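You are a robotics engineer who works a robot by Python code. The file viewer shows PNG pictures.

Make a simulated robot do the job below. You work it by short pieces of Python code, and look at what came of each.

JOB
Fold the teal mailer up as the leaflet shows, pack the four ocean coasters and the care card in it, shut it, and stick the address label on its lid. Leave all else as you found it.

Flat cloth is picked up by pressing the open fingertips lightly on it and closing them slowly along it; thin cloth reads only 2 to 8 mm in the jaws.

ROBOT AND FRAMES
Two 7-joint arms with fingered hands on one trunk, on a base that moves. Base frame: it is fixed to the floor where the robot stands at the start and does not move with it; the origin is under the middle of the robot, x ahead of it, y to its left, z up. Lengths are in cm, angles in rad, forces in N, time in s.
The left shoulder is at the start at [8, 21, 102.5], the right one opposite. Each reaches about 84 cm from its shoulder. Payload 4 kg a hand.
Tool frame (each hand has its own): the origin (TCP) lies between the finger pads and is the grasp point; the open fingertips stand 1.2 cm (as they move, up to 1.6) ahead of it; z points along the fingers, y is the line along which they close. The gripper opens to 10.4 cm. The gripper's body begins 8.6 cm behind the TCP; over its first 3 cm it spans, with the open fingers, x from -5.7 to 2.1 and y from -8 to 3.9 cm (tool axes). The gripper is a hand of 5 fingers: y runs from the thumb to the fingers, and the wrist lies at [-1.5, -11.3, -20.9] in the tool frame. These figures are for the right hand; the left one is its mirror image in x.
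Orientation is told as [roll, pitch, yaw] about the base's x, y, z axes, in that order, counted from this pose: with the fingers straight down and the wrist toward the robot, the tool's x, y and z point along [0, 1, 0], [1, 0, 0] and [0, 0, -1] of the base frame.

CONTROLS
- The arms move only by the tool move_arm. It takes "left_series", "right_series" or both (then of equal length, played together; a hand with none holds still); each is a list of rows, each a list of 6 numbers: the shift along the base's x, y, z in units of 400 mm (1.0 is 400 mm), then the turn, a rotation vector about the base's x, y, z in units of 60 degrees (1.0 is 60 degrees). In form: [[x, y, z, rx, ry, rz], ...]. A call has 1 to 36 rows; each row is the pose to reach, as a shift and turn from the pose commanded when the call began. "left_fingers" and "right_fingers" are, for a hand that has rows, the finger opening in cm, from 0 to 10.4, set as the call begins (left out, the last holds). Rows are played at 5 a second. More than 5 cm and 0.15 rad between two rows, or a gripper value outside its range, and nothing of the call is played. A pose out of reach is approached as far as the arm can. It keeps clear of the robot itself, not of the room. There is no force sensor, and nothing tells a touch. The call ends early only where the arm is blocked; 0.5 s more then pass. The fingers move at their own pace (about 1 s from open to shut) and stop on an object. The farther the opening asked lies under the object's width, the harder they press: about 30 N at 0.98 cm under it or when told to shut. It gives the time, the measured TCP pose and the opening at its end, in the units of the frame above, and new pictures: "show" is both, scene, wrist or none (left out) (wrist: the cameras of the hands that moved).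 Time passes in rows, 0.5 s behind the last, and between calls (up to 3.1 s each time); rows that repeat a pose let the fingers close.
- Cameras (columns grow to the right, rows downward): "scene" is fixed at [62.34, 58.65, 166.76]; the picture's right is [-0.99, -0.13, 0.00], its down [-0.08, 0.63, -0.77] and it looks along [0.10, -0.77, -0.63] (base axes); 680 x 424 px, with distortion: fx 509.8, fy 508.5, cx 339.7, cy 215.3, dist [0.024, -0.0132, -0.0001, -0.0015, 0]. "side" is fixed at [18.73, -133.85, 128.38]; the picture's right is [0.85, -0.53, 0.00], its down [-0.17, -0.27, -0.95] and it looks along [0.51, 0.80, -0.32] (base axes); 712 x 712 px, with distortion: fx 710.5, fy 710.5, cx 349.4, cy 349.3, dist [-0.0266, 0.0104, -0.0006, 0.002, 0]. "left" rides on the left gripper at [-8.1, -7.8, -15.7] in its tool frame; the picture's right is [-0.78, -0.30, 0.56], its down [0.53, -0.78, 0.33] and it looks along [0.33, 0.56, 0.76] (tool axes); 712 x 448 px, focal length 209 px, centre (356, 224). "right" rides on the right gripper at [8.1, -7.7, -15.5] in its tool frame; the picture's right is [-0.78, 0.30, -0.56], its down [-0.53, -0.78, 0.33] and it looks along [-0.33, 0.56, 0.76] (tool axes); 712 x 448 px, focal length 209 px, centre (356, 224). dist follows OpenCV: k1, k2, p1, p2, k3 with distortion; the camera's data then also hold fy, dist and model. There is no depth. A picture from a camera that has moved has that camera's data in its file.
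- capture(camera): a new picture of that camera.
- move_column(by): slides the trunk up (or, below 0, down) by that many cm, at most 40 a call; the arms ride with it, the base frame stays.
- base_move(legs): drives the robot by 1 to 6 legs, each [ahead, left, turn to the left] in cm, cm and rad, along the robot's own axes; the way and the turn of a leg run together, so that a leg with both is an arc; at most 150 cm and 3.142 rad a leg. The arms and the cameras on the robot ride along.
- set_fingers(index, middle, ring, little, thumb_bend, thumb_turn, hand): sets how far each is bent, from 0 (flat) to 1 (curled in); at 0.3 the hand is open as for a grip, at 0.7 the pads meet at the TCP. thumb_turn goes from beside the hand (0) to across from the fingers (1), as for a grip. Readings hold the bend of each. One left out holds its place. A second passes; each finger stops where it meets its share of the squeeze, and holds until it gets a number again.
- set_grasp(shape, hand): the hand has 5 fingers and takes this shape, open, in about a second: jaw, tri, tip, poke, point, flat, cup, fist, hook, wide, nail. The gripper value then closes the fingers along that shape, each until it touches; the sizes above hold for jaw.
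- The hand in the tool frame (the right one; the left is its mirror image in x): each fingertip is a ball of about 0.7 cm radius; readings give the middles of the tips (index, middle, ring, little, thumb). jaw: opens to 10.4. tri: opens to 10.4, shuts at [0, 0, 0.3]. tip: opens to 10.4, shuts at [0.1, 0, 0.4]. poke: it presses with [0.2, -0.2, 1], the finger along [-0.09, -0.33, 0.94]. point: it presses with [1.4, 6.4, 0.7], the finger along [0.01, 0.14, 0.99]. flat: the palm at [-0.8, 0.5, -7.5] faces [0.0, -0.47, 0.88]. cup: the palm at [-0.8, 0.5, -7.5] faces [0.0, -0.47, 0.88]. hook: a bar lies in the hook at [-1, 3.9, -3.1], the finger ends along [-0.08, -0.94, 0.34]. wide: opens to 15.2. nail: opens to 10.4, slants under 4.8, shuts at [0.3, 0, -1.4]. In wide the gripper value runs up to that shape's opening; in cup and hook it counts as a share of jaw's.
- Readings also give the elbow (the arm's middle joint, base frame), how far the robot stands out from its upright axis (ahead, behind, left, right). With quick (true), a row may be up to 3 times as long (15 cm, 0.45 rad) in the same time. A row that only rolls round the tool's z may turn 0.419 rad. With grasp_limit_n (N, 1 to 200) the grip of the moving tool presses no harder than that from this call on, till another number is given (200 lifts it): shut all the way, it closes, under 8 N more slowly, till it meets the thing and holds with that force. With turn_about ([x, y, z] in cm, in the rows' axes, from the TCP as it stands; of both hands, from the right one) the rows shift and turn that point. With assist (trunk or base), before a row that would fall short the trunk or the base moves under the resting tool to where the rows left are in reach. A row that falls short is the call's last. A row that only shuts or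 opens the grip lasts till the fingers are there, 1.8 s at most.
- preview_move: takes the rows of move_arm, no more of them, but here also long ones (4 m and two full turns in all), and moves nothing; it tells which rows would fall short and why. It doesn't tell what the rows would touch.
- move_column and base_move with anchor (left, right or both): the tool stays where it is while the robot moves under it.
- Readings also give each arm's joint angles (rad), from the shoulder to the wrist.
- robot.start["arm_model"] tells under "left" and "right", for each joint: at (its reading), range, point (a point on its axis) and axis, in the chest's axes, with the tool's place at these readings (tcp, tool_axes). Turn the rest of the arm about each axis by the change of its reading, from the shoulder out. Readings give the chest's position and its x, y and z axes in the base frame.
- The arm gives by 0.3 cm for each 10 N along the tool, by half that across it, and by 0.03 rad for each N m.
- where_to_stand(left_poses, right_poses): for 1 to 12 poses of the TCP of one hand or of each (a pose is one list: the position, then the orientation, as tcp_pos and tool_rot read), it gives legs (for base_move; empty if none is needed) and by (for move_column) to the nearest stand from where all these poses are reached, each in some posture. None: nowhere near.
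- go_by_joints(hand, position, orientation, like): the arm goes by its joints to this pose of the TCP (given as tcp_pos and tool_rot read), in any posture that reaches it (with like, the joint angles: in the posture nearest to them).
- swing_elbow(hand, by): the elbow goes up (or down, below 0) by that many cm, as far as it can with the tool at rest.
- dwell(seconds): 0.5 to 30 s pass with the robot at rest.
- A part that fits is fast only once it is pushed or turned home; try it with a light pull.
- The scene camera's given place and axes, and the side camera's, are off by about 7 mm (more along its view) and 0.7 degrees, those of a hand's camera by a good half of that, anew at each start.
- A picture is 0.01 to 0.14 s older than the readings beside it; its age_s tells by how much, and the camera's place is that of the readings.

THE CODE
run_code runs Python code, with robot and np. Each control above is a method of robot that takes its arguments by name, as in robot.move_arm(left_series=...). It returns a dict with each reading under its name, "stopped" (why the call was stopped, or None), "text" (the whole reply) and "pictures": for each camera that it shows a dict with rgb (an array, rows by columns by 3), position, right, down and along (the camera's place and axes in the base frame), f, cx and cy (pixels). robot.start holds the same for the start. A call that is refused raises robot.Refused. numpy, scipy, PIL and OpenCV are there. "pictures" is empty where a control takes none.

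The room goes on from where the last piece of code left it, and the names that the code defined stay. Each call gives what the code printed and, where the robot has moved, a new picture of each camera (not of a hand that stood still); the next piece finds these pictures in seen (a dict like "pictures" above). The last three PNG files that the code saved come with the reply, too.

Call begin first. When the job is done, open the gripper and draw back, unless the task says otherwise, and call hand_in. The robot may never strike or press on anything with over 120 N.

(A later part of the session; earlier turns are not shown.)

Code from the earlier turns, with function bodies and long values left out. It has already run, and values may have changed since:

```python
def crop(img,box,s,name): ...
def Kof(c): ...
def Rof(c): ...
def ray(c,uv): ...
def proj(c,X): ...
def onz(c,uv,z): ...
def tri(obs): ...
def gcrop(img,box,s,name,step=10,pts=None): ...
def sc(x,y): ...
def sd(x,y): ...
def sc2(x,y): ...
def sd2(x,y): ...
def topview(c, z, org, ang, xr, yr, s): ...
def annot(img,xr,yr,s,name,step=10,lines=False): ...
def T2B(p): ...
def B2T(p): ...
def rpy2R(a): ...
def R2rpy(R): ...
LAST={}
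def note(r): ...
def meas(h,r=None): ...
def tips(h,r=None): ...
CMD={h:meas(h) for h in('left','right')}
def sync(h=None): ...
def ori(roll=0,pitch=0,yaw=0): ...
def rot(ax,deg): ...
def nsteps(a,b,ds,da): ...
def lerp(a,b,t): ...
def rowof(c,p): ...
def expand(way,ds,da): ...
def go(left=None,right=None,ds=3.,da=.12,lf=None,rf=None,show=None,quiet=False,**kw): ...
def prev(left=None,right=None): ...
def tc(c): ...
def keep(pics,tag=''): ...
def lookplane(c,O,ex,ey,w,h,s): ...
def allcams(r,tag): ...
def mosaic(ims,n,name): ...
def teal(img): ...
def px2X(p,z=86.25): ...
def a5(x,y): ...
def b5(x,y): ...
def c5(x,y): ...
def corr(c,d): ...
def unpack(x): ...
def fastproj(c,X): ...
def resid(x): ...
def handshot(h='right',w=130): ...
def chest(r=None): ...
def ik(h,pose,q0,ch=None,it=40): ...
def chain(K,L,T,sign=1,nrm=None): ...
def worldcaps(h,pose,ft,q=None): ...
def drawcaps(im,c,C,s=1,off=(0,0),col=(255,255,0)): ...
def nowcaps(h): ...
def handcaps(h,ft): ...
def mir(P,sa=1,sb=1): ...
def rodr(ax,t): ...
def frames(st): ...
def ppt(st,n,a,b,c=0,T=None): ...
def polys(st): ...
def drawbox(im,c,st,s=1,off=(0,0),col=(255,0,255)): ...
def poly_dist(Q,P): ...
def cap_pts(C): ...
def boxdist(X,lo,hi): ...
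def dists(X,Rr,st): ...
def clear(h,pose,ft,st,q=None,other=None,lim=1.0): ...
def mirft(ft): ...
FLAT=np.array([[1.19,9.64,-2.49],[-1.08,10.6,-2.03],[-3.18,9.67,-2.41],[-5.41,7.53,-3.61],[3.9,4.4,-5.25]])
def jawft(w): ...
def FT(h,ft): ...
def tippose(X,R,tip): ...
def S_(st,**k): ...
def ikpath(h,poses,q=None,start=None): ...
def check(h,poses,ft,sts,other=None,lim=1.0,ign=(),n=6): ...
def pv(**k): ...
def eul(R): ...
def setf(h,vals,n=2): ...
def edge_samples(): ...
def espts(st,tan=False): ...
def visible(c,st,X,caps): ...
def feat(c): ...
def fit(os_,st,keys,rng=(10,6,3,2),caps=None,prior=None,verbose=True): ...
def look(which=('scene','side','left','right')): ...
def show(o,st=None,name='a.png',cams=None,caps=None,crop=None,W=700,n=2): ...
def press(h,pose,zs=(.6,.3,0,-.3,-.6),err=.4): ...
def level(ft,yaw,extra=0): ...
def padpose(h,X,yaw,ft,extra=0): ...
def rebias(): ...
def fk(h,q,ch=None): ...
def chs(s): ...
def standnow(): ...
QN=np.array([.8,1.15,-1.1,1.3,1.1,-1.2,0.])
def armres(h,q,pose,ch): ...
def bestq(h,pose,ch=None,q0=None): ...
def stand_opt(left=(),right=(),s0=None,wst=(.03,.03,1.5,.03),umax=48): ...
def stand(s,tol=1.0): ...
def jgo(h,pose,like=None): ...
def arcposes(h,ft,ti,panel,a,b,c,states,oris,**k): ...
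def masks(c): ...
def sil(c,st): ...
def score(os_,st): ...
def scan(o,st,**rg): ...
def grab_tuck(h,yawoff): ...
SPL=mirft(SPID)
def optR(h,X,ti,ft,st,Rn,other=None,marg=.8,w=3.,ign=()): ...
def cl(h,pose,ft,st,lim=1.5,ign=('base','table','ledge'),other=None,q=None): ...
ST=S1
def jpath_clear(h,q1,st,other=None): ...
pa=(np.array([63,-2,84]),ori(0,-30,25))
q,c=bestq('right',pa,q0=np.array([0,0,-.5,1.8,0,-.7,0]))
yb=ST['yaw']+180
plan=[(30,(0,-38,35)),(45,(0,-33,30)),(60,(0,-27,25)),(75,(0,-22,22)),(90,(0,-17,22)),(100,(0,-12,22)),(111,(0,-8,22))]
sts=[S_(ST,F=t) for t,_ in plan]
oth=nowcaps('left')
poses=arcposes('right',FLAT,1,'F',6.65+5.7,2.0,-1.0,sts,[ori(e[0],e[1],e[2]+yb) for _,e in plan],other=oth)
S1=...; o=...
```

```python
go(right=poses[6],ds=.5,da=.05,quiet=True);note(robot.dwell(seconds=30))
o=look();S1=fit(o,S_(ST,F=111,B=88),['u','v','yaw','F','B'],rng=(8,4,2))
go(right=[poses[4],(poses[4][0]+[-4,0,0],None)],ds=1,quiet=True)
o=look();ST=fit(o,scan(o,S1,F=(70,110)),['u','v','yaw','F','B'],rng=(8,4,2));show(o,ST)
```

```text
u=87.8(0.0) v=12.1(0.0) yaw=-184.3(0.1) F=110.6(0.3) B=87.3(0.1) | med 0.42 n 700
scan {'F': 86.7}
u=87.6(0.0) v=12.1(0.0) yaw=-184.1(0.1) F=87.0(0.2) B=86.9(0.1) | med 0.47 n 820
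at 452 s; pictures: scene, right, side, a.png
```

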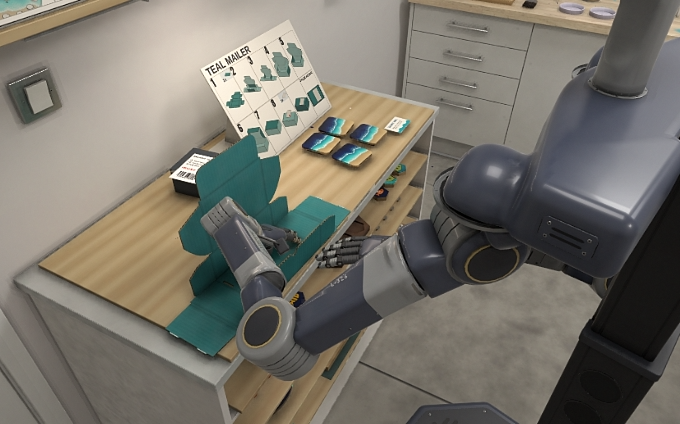

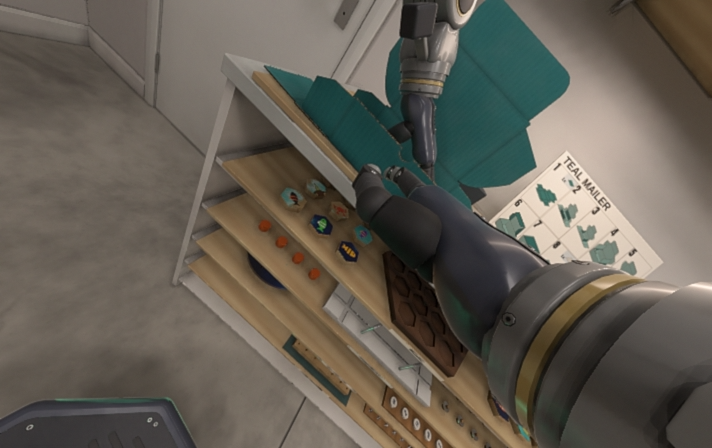

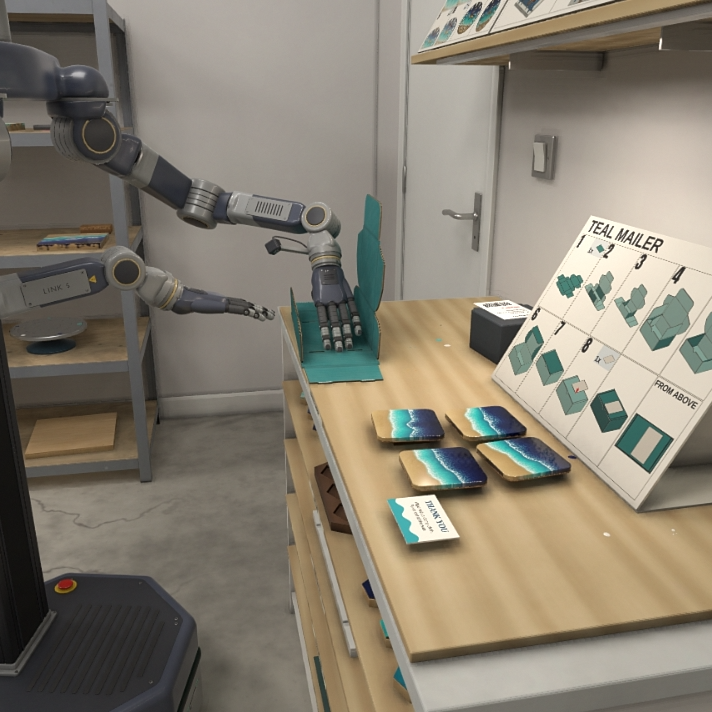

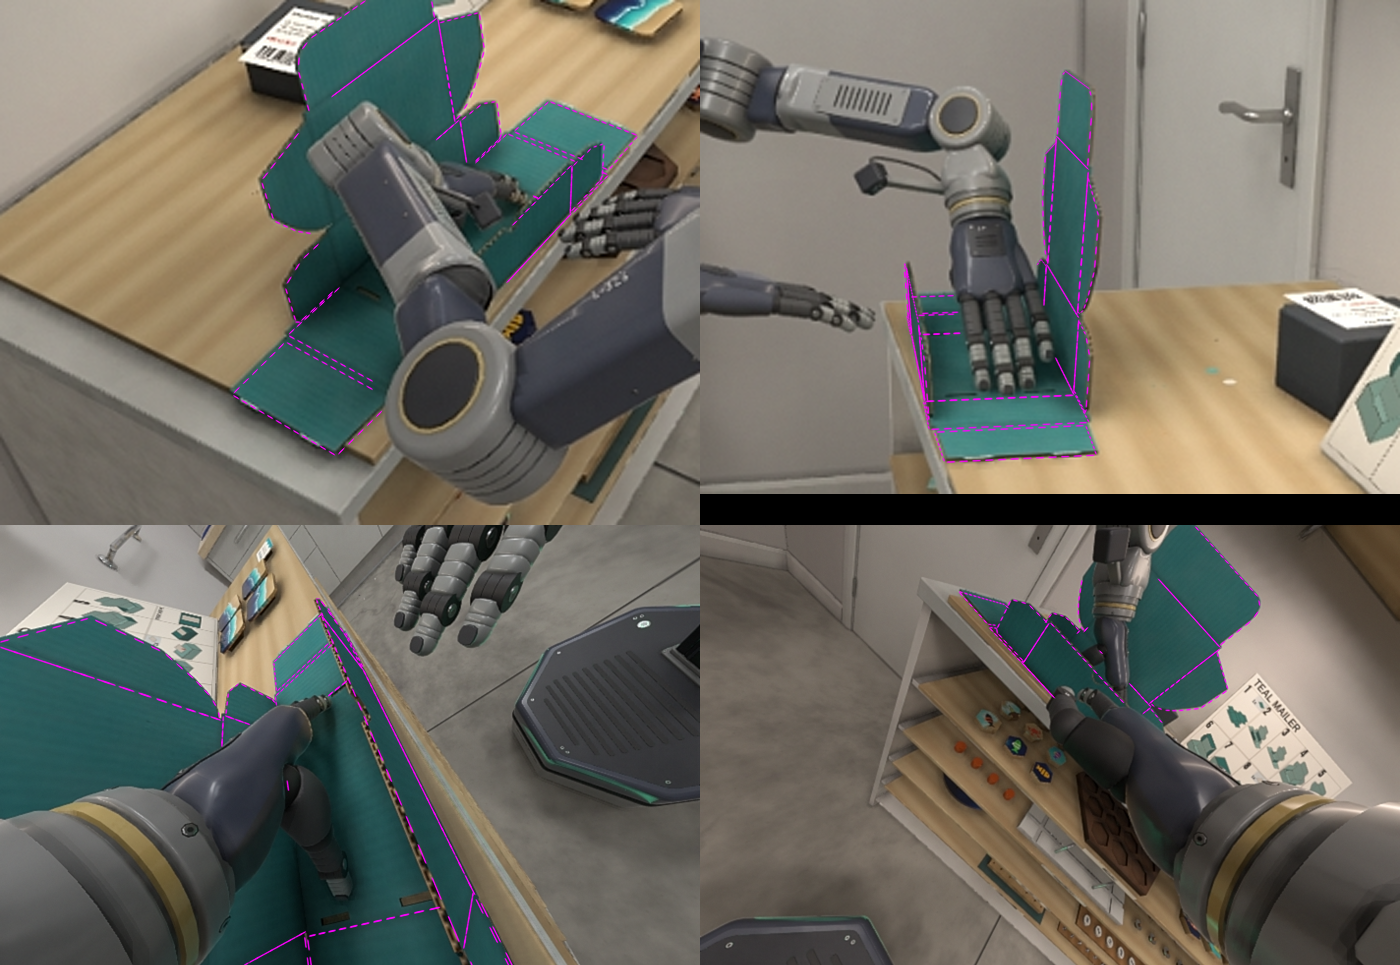

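```python
go(left=[(meas('left')[0]+[0,0,2],None),(meas('left')[0]+[-1,3,14],None),(np.array([78,30,108]),ori(0,0,-60))],ds=2,quiet=True)
go(right=[(np.array([68,0,100]),ori(0,-5,10))],quiet=True)
IDX=setf('right',(0,1,1,1,1,0));print(IDX)
o=look();ST=fit(o,ST,['u','v','yaw','F','B','lid'],rng=(6,3,2),prior={'B':3,'lid':2});yb=ST['yaw']+180
def earplan(h,name,st,angs,oris,other,rho=5.1,ht=3.3,ft=None):
    sa=1 if name[1]=='F' else -1;sb=1 if name[2]=='p' else -1
    sts=[S_(st,**{name:t}) for t in angs]
    ft=FT(h,IDX) if ft is None else ft
    return arcposes(h,ft,0,name,sa*(6.65+ht),sb*(9.95+rho),-.95,sts,oris,other=other),sts
hpL=padpose('left',ppt(ST,'base',0.3,-5.5),yb-90,SPL);oth=worldcaps('left',hpL,SPL)
print(cl('left',hpL,SPL,S_(ST,eFp=113,eBp=113),2))
angs=[-12,0,20,40,60,80,97,113]
PF,SF=earplan('right','eFp',ST,angs,[ori(0,10,yb+y) for y in np.linspace(45,85,8)],oth)
PB,SB=earplan('right','eBp',S_(ST,eFp=90),angs,[ori(0,0,yb+y) for y in np.linspace(100,85,8)],oth)
for P_,S2 in((PF,SF),(PB,SB)):
    for p,s_ in zip(P_,S2): print(p[0],eul(p[1]),cl('right',p,IDX,s_,1.2,(),oth))
sg_,qs=stand_opt([hpL],[PF[0],PF[-1],PB[0],PB[-1]],s0=[38,10,0,122])
```

```text
[[ 1.18  9.61 -2.47]
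 [-1.01 -0.82 -0.99]
 [-2.41 -1.32 -1.66]
 [-3.96  0.18 -1.17]
 [ 3.77  4.05 -5.02]]
u=87.8(0.0) v=12.2(0.0) yaw=-184.1(0.1) F=86.5(0.3) B=86.9(0.3) lid=-0.1(0.5) | med 0.25 n 1156
t4/Sm:-0.0
[71.19 -9.22 88.56] [ 0. 10. 41.] t0/eFp:0.1 m0/eFp:0.4
[ 72.97 -10.24  88.62] [-0. 10. 47.] t0/eFp:0.1 m0/eFp:0.5
[ 75.58 -10.93  88.73] [ 0. 10. 52.] t0/eFp:0.1 m0/eFp:0.6
[ 78.2  -10.92  88.84] [ 0. 10. 58.] t0/eFp:0.1 m0/eFp:0.8
[ 80.58 -10.26  88.92] [-0. 10. 64.] t0/eFp:0.1 m0/eFp:0.8
[82.56 -9.06 88.98] [ 0. 10. 69.] t0/eFp:0.1 m0/eFp:0.9
[83.96 -7.78 89.  ] [ 0. 10. 75.] t0/eFp:0.1 m0/eFp:0.9
[84.94 -6.42 88.99] [ 0. 10. 81.] t0/eFp:0.1 m0/eFp:0.8
[ 97.97 -12.51  86.97] [ 2.  1. 98.] m0/eBp:0.1 t0/eBp:0.1 m1/table:0.9 t1/table:1.0 p0/eBp:1.1
[ 96.25 -12.87  86.93] [-0.  0. 94.] t0/eBp:0.1 m0/eBp:0.2 m1/table:0.9 t1/table:1.0
[ 94.09 -12.82  87.02] [ 0.  0. 92.] t0/eBp:0.1 m0/eBp:0.5 m1/table:1.0 t1/table:1.1
[ 92.09 -12.15  87.11] [ 0.  0. 89.] t0/eBp:0.1 m0/eBp:0.7 m1/Ip:1.0 t1/Ip:1.1 m1/table:1.1 t1/table:1.1
[ 90.42 -10.95  87.23] [-0.  0. 87.] t0/eBp:0.1 m1/Ip:0.9 m0/eBp:0.9 t1/Ip:1.0
[89.26 -9.35 87.23] [ 0.  0. 85.] t0/eBp:0.1 m1/Ip:0.9 t1/Ip:1.0 m0/eBp:1.1
[88.69 -7.83 87.25] [ 0.  0. 83.] t0/eBp:0.1 m1/Ip:0.9 t1/Ip:1.0 m0/eBp:1.1
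[88.54 -6.4  87.25] [ 0.  0. 81.] t0/eBp:0.1 m1/Pp:0.9 m1/Ip:0.9 t1/Pp:1.0 t1/Ip:1.0 m1/Sp:1.0 m0/eBp:1.0 t1/Sp:1.1
stand 42.4 -10.2 4.8 132.1 cost 1.0
  left [ 0.92  0.9  -1.44  1.04  1.51 -1.38 -1.7 ] 0.1
  right [ 0.67  0.87 -2.16  1.97  0.29 -1.18  1.07] 0.3
  right [ 0.48  0.85 -1.56  1.44  1.04 -1.06 -0.4 ] 0.1
  right [ 0.27  0.99 -1.23  0.63  1.62 -1.2  -1.49] 0.2
  right [ 0.54  0.77 -1.48  1.3   1.19 -0.91 -0.71] 0.1
at 463 s; pictures: scene, right, left, side
```

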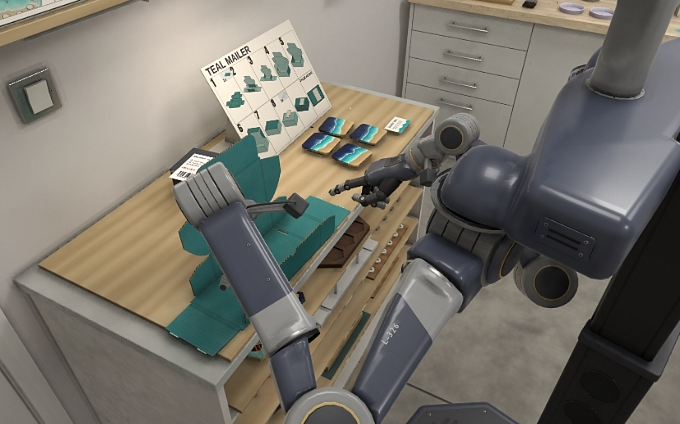

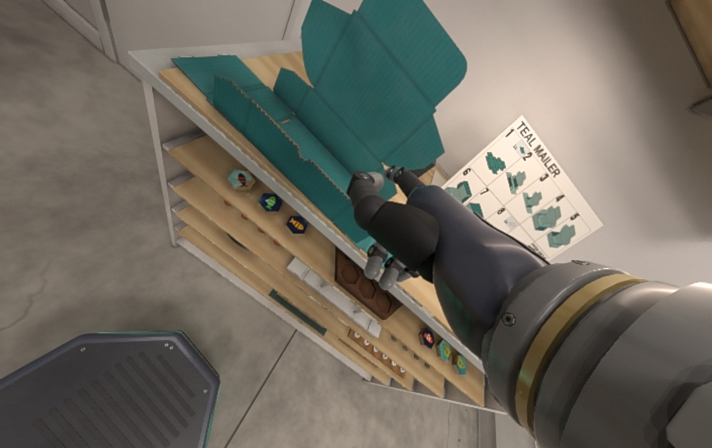

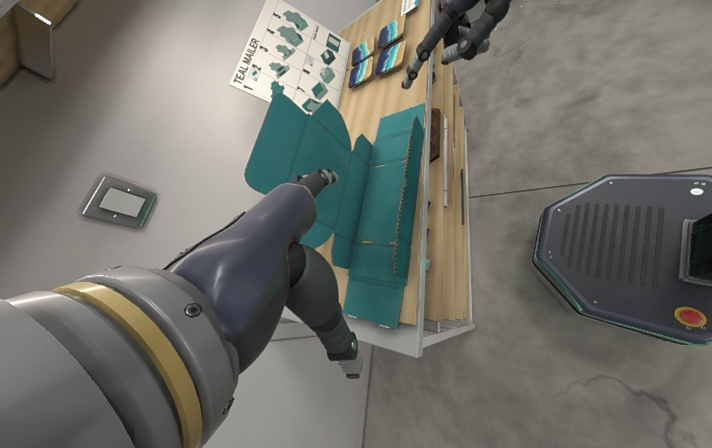

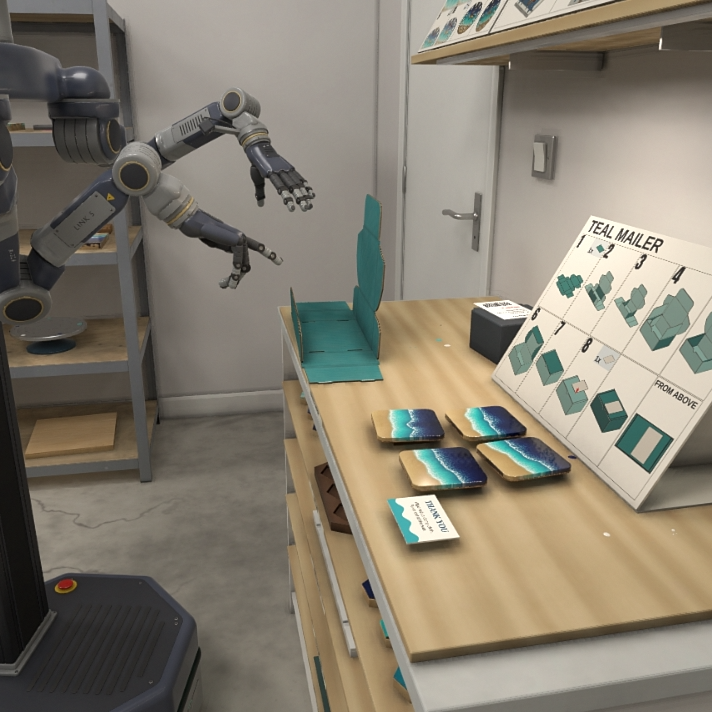

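```python
def setf(h,vals,n=6):
    prevt=None
    for _ in range(n):
        r=note(robot.set_fingers(hand=h,**dict(zip(('index','middle','ring','little','thumb_bend','thumb_turn'),map(float,vals)))))
        t=np.array(r[h+'_fingertips'])
        if prevt is not None and abs(t-prevt).max()<.35:break
        prevt=t
    return t
IDX=setf('right',(0,1,1,1,1,0));print(IDX)
_stand=stand
def stand_check(s,st=None):
    s0=standnow();s=np.array(s,float);zmax=max(s0[3],s[3]);w=[]
    ks=[s0,np.r_[s0[:3],zmax],np.r_[s[:2],s0[2],zmax],np.r_[s[:3],zmax],s]
    for a,b in zip(ks,ks[1:]):
        for t in np.linspace(0,1,6):
            ch=chs(a+(b-a)*t)
            for h in('left','right'):
                q=LAST[h+'_joint angles'];p,R,pts,_=fk(h,q,ch)
                C=worldcaps(h,(p,R),LAST[h+'_fingertips'])+[(pts[3],pts[5],4.8,'fore'),(pts[1],pts[3],5.5,'upper')]
                X,Rr,N=cap_pts(C)
                for k,d in dists(X,Rr,st or ST).items(): w.append((round(float(d.min()),1),h,str(N[d.argmin()]),k))
    return min(w)
def stand(s,need=3.):
    c=stand_check(s);print('sweep',c)
    if c[0]<need: raise RuntimeError('sweep')
    _stand(s)
go(left=(np.array([72,32,112]),ori(0,0,-50)),right=(np.array([66,-14,108]),ori(0,0,10)),quiet=True)
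stand([42,-3,0,130])
PF,SF=earplan('right','eFp',ST,angs,[ori(0,10,yb+y) for y in np.linspace(45,85,8)],oth)
PB,SB=earplan('right','eBp',S_(ST,eFp=90),angs,[ori(0,5,yb+y) for y in np.linspace(98,85,8)],oth)
print(CMD['left'][0],CMD['right'][0],LAST['right_joint angles'])
pa=(PF[0][0]+[-2,-6,10],PF[0][1]);q,c=bestq('right',pa);print(q,c,jpath_clear('right',q,ST))
pv(right=[pa]+PF);pv(left=[(hpL[0]+[-1,0,14],hpL[1]),hpL])
```

```text
[[ 1.18  9.61 -2.47]
 [-1.02 -0.65 -5.68]
 [-2.46 -0.95 -6.28]
 [-3.28 -1.69 -5.6 ]
 [ 2.28  3.65 -3.63]]
STOP None ['right hand out of reach, approached as far as the arm can: row 5 (row 5: joint 1, 2 at its end (1 is at the shoulder); short by 0.8 cm and 0.0 rad)']
left aim [ 72.  32. 112.] is [ 73.09  31.66 111.46]
right aim [ 66. -14. 108.] is [ 66.36 -10.83 106.35]
Traceback (most recent call last):
  File "code56", line 28, in <module>
    go(left=(np.array([72,32,112]),ori(0,0,-50)),right=(np.array([66,-14,108]),ori(0,0,10)),quiet=True)
    ~~^^^^^^^^^^^^^^^^^^^^^^^^^^^^^^^^^^^^^^^^^^^^^^^^^^^^^^^^^^^^^^^^^^^^^^^^^^^^^^^^^^^^^^^^^^^^^^^^^
  File "code6", line 55, in go
    raise RuntimeError('stopped')
RuntimeError: stopped
at 473 s; pictures: scene, right, left, side
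```

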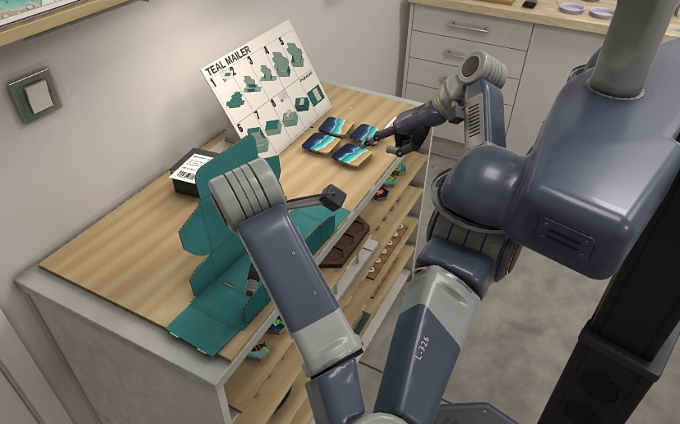

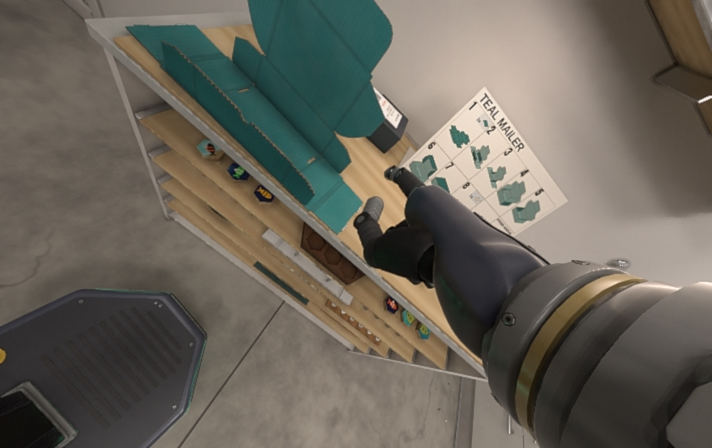

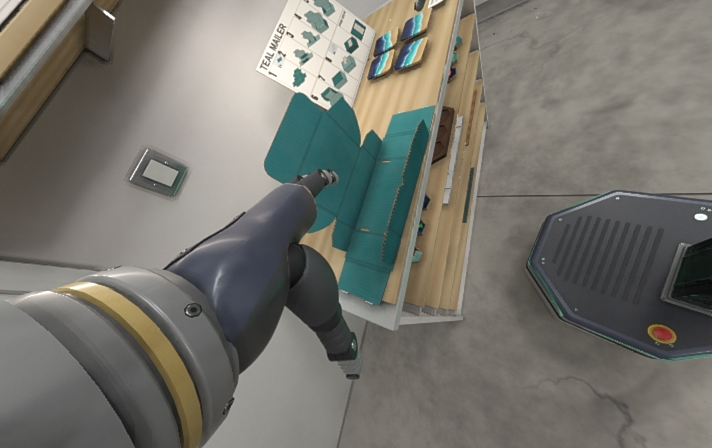

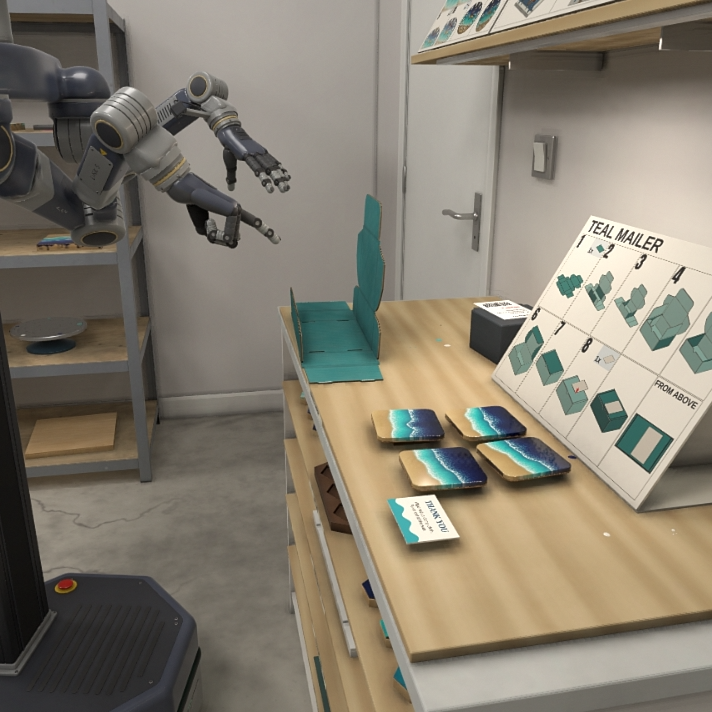

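```python
pa=(np.array([68,-26,108]),ori(0,0,0));q,c=bestq('right',pa,q0=QN);print(LAST['right_joint angles'],q,c,jpath_clear('right',q,ST,nowcaps('left')))
jgo('right',pa,q)
stand([42,-3,0,130])
PF,SF=earplan('right','eFp',ST,angs,[ori(0,10,yb+y) for y in np.linspace(45,85,8)],oth)
PB,SB=earplan('right','eBp',S_(ST,eFp=90),angs,[ori(0,5,yb+y) for y in np.linspace(98,85,8)],oth)
print(CMD['left'][0],CMD['right'][0],LAST['right_joint angles'])
pa=(PF[0][0]+[-2,-6,10],PF[0][1])
pv(right=[pa]+PF);pv(left=[(hpL[0]+[-1,0,14],hpL[1]),hpL])
```

```text
[1.866, -1.161, -1.953, 2.29, -0.808, -1.855, -1.038] [ 1.17  1.2  -1.09  2.09  1.13 -1.58  0.44] 1.3475735187483102 None
Traceback (most recent call last):
  File "code57", line 3, in <module>
    jgo('right',pa,q)
    ~~~^^^^^^^^^^^^^^
  File "code30", line 16, in jgo
    r=note(robot.go_by_joints(**a));CMD[h]=(np.array(pose[0],float),pose[1])
           ~~~~~~~~~~~~~~~~~~^^^^^
Refused: it found no way there; nothing moved
at 473 s; pictures: scene, side
```

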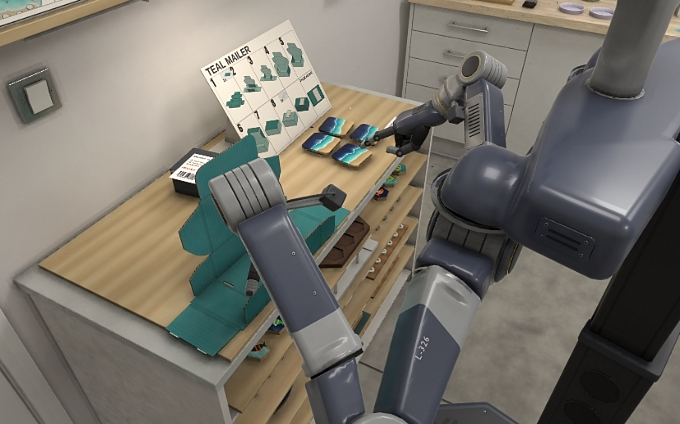

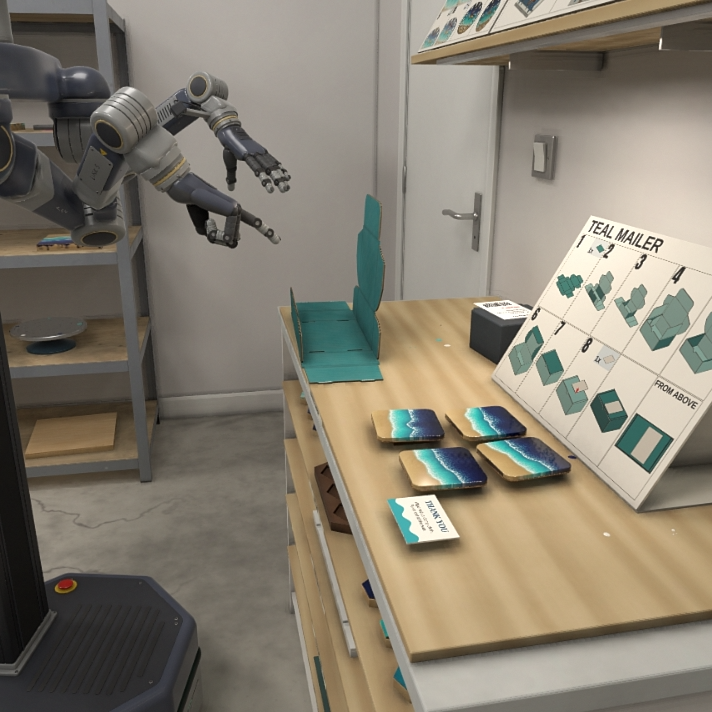

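```python
def jsteps(h,q1,n=4):
    q0=np.array(LAST[h+'_joint angles'])
    for t in np.linspace(0,1,n+1)[1:]:
        q=q0+(q1-q0)*t;p,R,_,_=fk(h,q);print(p,end=' ');jgo(h,(p,R),q)
print([fk('right',np.array(LAST['right_joint angles'])*(1-t)+q*t)[0] for t in(.25,.5,.75)])
jsteps('right',q)
```

```text
[array([ 64.55, -11.17,  95.61]), array([ 62.37, -17.94,  90.52]), array([ 63.99, -25.71,  95.1 ])]
[ 64.55 -11.17  95.61] right None [ 0.06 -0.05 -0.02] [1.67, -0.597, -1.714, 2.246, -0.347, -1.773, -0.689]
[ 62.25 -17.88  90.49] right None [0.01 0.15 0.08] [1.48, -0.063, -1.443, 2.196, 0.112, -1.728, -0.375]
[ 63.92 -25.73  95.22] right None [-0.04 -0.13  0.11] [1.356, 0.62, -1.319, 2.143, 0.66, -1.648, 0.084]
[ 67.91 -26.2  108.11] right None [ 0.1  -0.07  0.03] [1.171, 1.182, -1.075, 2.093, 1.131, -1.606, 0.435]
at 480 s; pictures: scene, right, side
```

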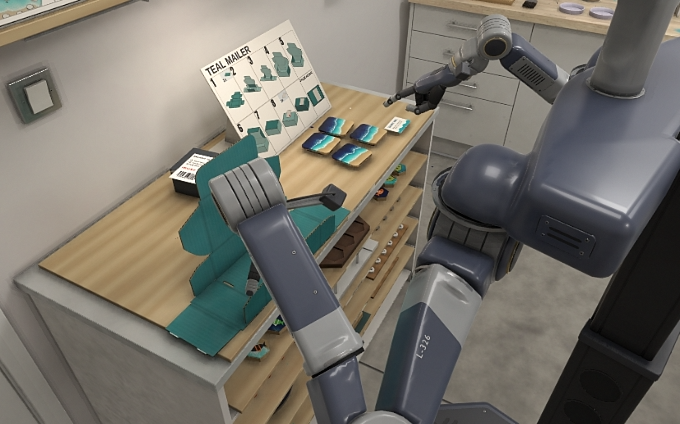

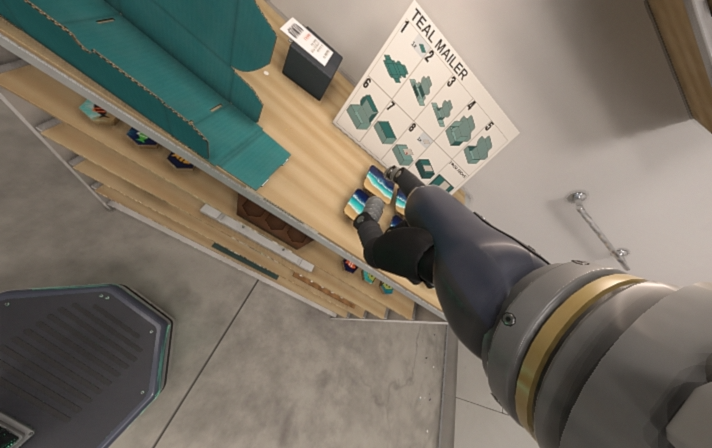

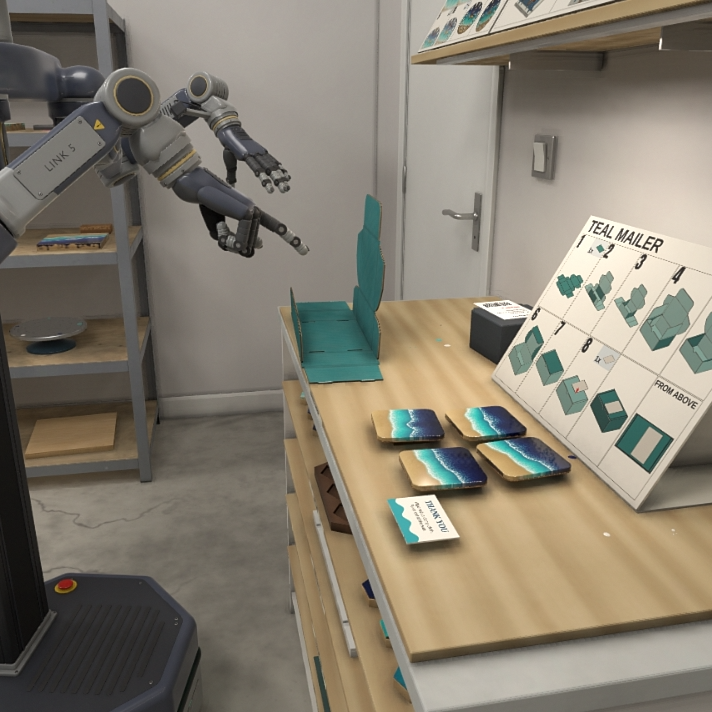

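```python
stand([41,-2,0,130])
PF,SF=earplan('right','eFp',ST,angs,[ori(0,10,yb+y) for y in np.linspace(50,85,8)],oth)
PB,SB=earplan('right','eBp',S_(ST,eFp=90),angs,[ori(0,5,yb+y) for y in np.linspace(98,85,8)],oth)
for P_,S2 in((PF,SF),(PB,SB)):
    for p,s_ in list(zip(P_,S2))[::3]+[(P_[-1],S2[-1])]: print(p[0],eul(p[1]),cl('right',p,IDX,s_,1.5,(),oth))
pa=(PF[0][0]+[-2,-6,10],PF[0][1])
pv(right=[pa]+PF+[(PB[0][0]+[-6,-8,5],PB[0][1]),PB[0]]+PB);pv(left=[(hpL[0]+[-1,0,14],hpL[1]),hpL])
```

```text
sweep (7.9, 'left', 't2', 'tuck')
stand now [40.89 -1.66] 0.2 130.0
[71.85 -9.78 88.56] [ 0. 10. 46.] t0/eFp:0.1 m0/eFp:0.3 p0/eFp:1.4
[ 78.65 -11.12  88.84] [ 0. 10. 61.] t0/eFp:0.1 m0/eFp:0.7
[84.08 -7.79 89.  ] [-0. 10. 76.] t0/eFp:0.1 m0/eFp:0.9
[84.94 -6.42 88.99] [ 0. 10. 81.] t0/eFp:0.1 m0/eFp:0.8
[ 97.75 -12.7   87.59] [ 3.  5. 97.] m0/eBp:0.1 t0/eBp:0.1 p0/eBp:1.1
[ 91.89 -12.34  87.96] [ 0.  5. 88.] t0/eBp:0.1 m0/eBp:0.7
[88.61 -8.01 88.1 ] [-0.  5. 83.] t0/eBp:0.1 m0/eBp:1.0 t0/eFp:1.4
[88.51 -6.58 88.09] [ 0.  5. 81.] t0/eBp:0.1 m0/eBp:0.9 m0/eFp:1.4
every row is in reach
every row is in reach
at 485 s; pictures: scene, right, left, side
```

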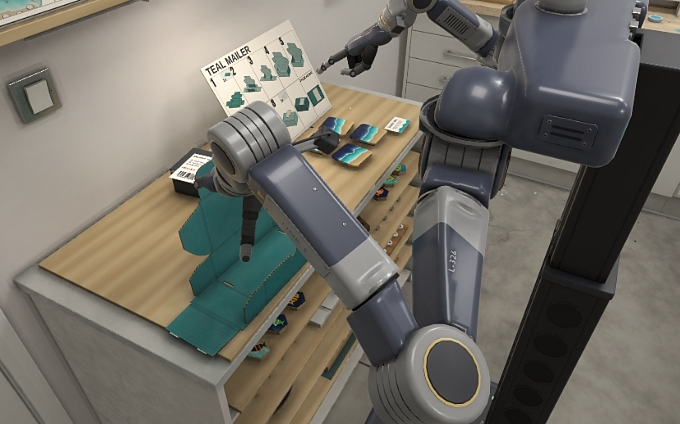

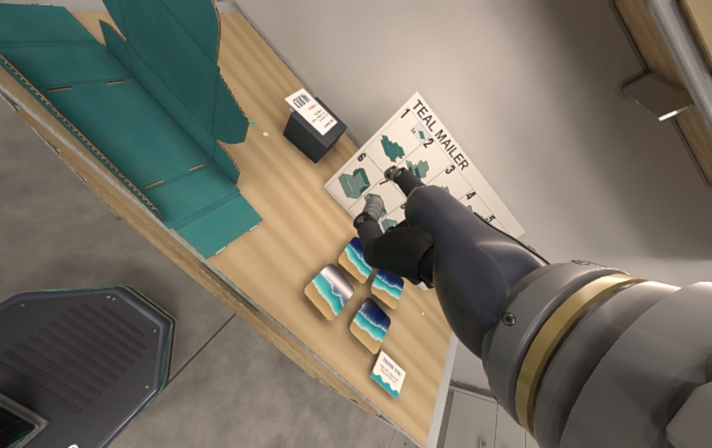

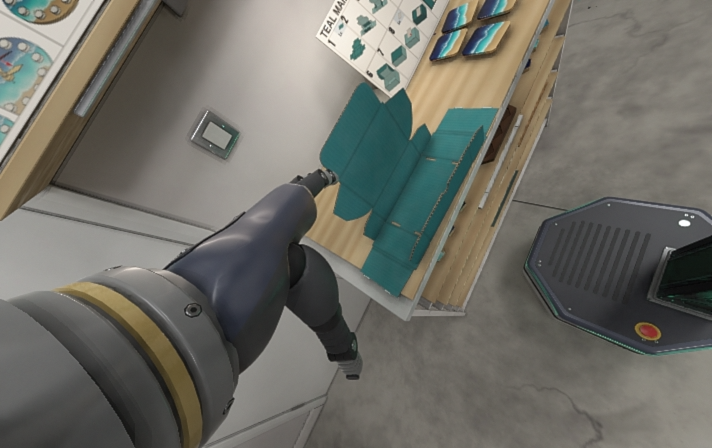

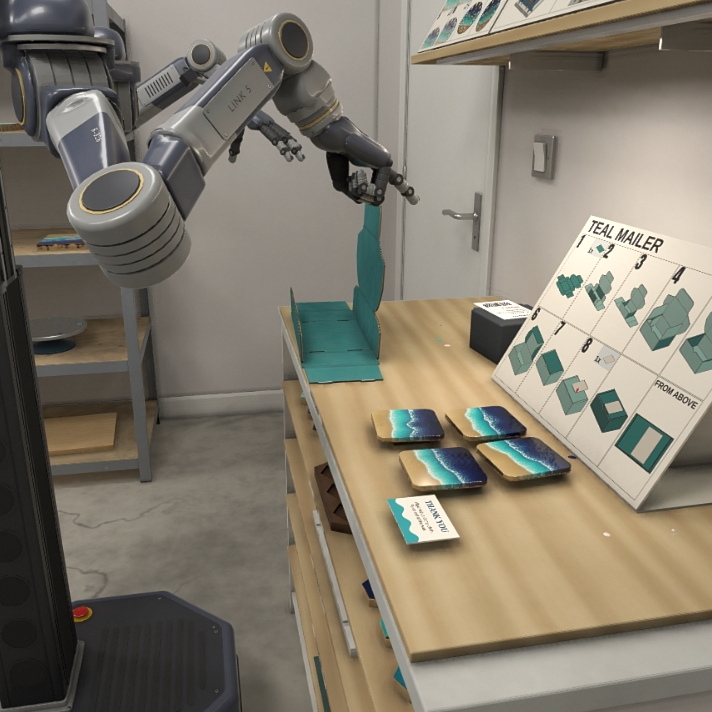

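```python
def pathclear(h,way,st=None,ign=()):
    way=way if isinstance(way,list) else [way]
    ps=expand({h:way},2.,.12)[h];oh='left' if h=='right' else 'right';Y,Ry,_=cap_pts(nowcaps(oh));w=[]
    for i,p in enumerate(ps):
        X,Rr,N=cap_pts(worldcaps(h,p,LAST[h+'_fingertips']));D=dists(X,Rr,st or ST)
        D['other']=(np.linalg.norm(X[:,None]-Y,axis=2)-Ry).min(1)-Rr
        for k,d in D.items():
            if k not in ign: w.append((round(float(d.min()),1),str(N[d.argmin()]),k,'%d/%d'%(i+1,len(ps))))
    return min(w)
def sgo(h,way,need=.6,st=None,ign=(),**k):
    c=pathclear(h,way,st,ign)
    if c[0]<need: raise RuntimeError('path %s %s'%(h,c))
    t=prev(**{h:way}).split('\n')[0]
    if 'every row' not in t: raise RuntimeError(t[:300])
    k.setdefault('quiet',True);return go(**{h:way},**k)
def hold(h,hp,depth=1.3,over=14):
    sgo(h,[(hp[0]+[-1,0,over],hp[1]),(hp[0]+[0,0,1.5],hp[1])])
    go(**{h:(hp[0]+[0,0,-depth],hp[1])},ds=.4,quiet=True)
    print('hold err',meas(h)[0]-CMD[h][0],tips(h)[:,2])
def slowfold(h,poses,pause=3,final=25,ds=.5,skip=2):
    for i,p in enumerate(poses):
        go(**{h:p},ds=ds,da=.05,quiet=True)
        t=final if i==len(poses)-1 else (pause if i>=skip else 0)
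        while t>0: note(robot.dwell(seconds=min(t,30)));t-=30
hold('left',hpL)
sgo('right',[pa,(PF[0][0]+[-1,-2,0],PF[0][1])])
slowfold('right',PF)
o=look();S1=fit(o,scan(o,ST,eFp=(80,125)),['u','v','yaw','F','eFp'],rng=(8,4,2));show(o,S1)
```

```text
hold err [-0.09 -0.23  0.81] [86.93 86.99 86.84 88.89 86.91]
scan {'eFp': 121.2}
u=87.9(0.0) v=12.1(0.0) yaw=-184.8(0.0) F=77.8(0.2) eFp=116.6(0.8) | med 0.46 n 806
at 546 s; pictures: scene, right, left, side, a.png
```

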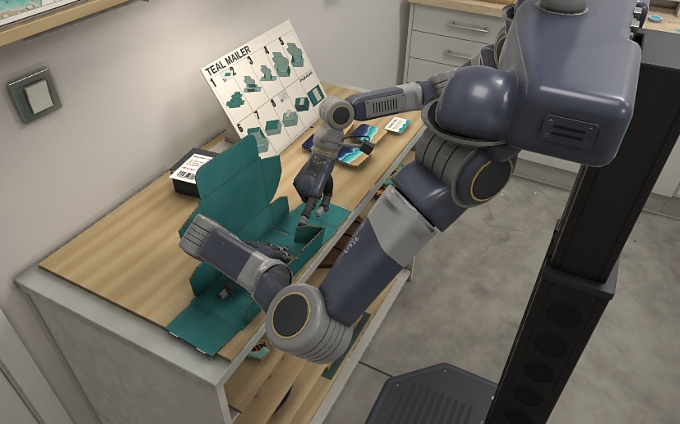

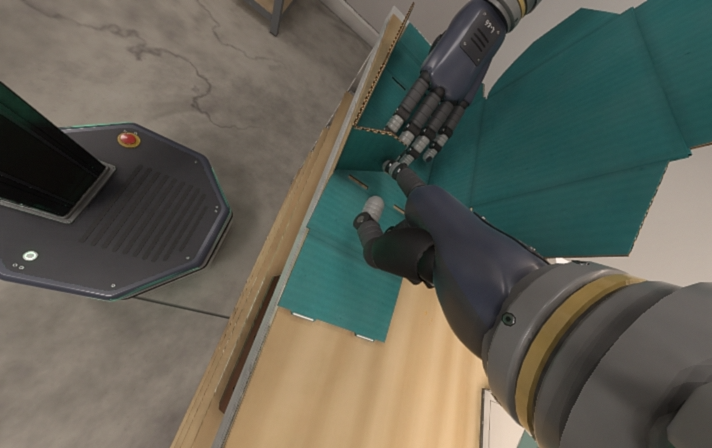

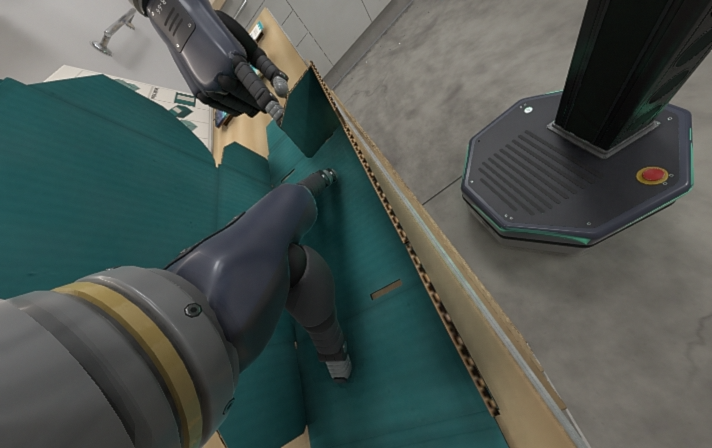

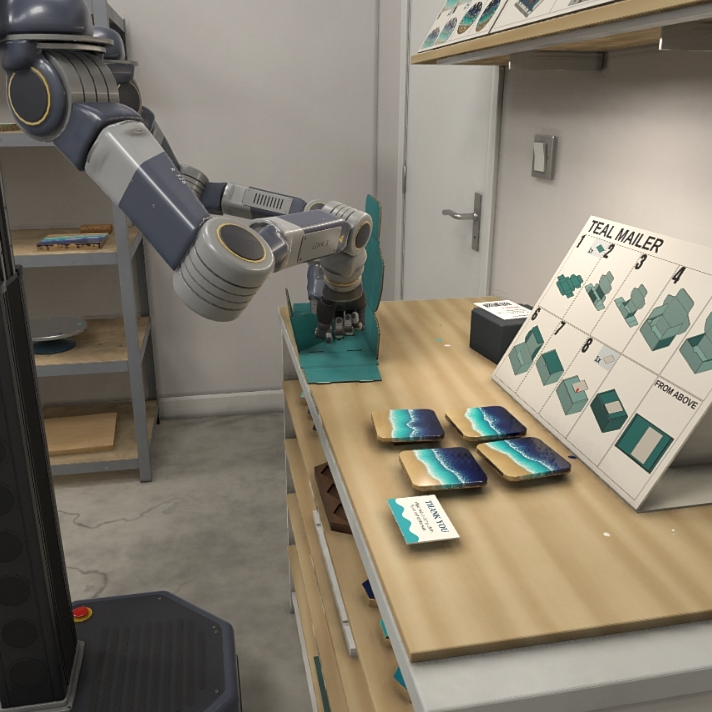

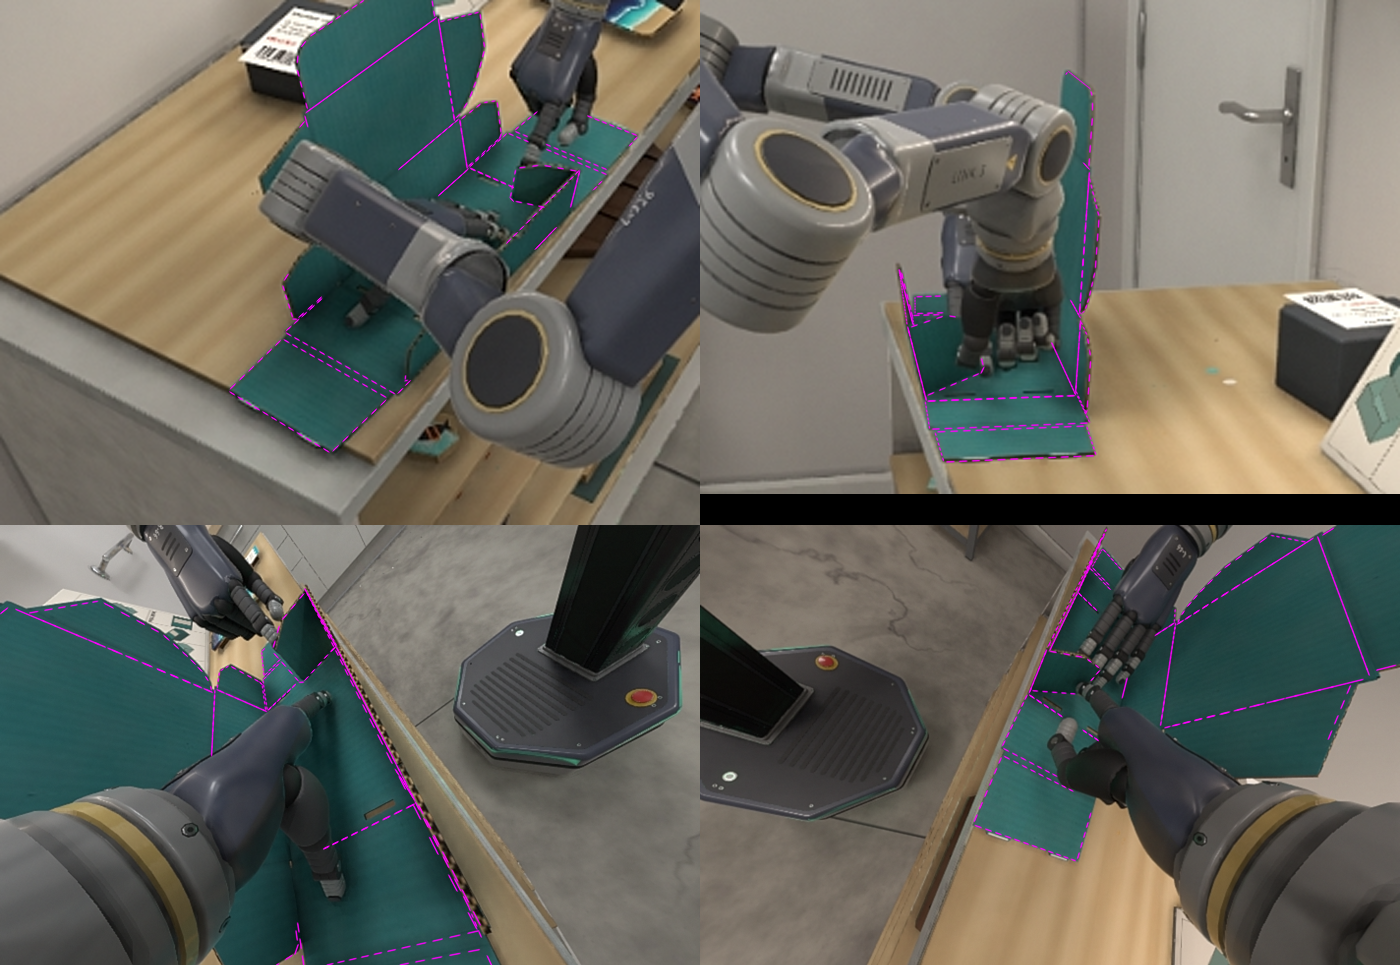

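```python
go(right=[PF[-2],PF[-3],(PF[-3][0]+[0,-4,1],None)],ds=1,quiet=True)
o=look();ST=fit(o,scan(o,S_(S1,eFp=92),F=(70,95),eFp=(70,110)),['u','v','yaw','F','eFp'],rng=(8,4,2));show(o,ST)
```

```text
scan {'F': 80.4, 'eFp': 81.7}
u=87.9(0.0) v=12.1(0.0) yaw=-184.8(0.0) F=77.0(0.2) eFp=87.3(0.8) | med 0.46 n 894
at 548 s; pictures: scene, right, side, a.png
```

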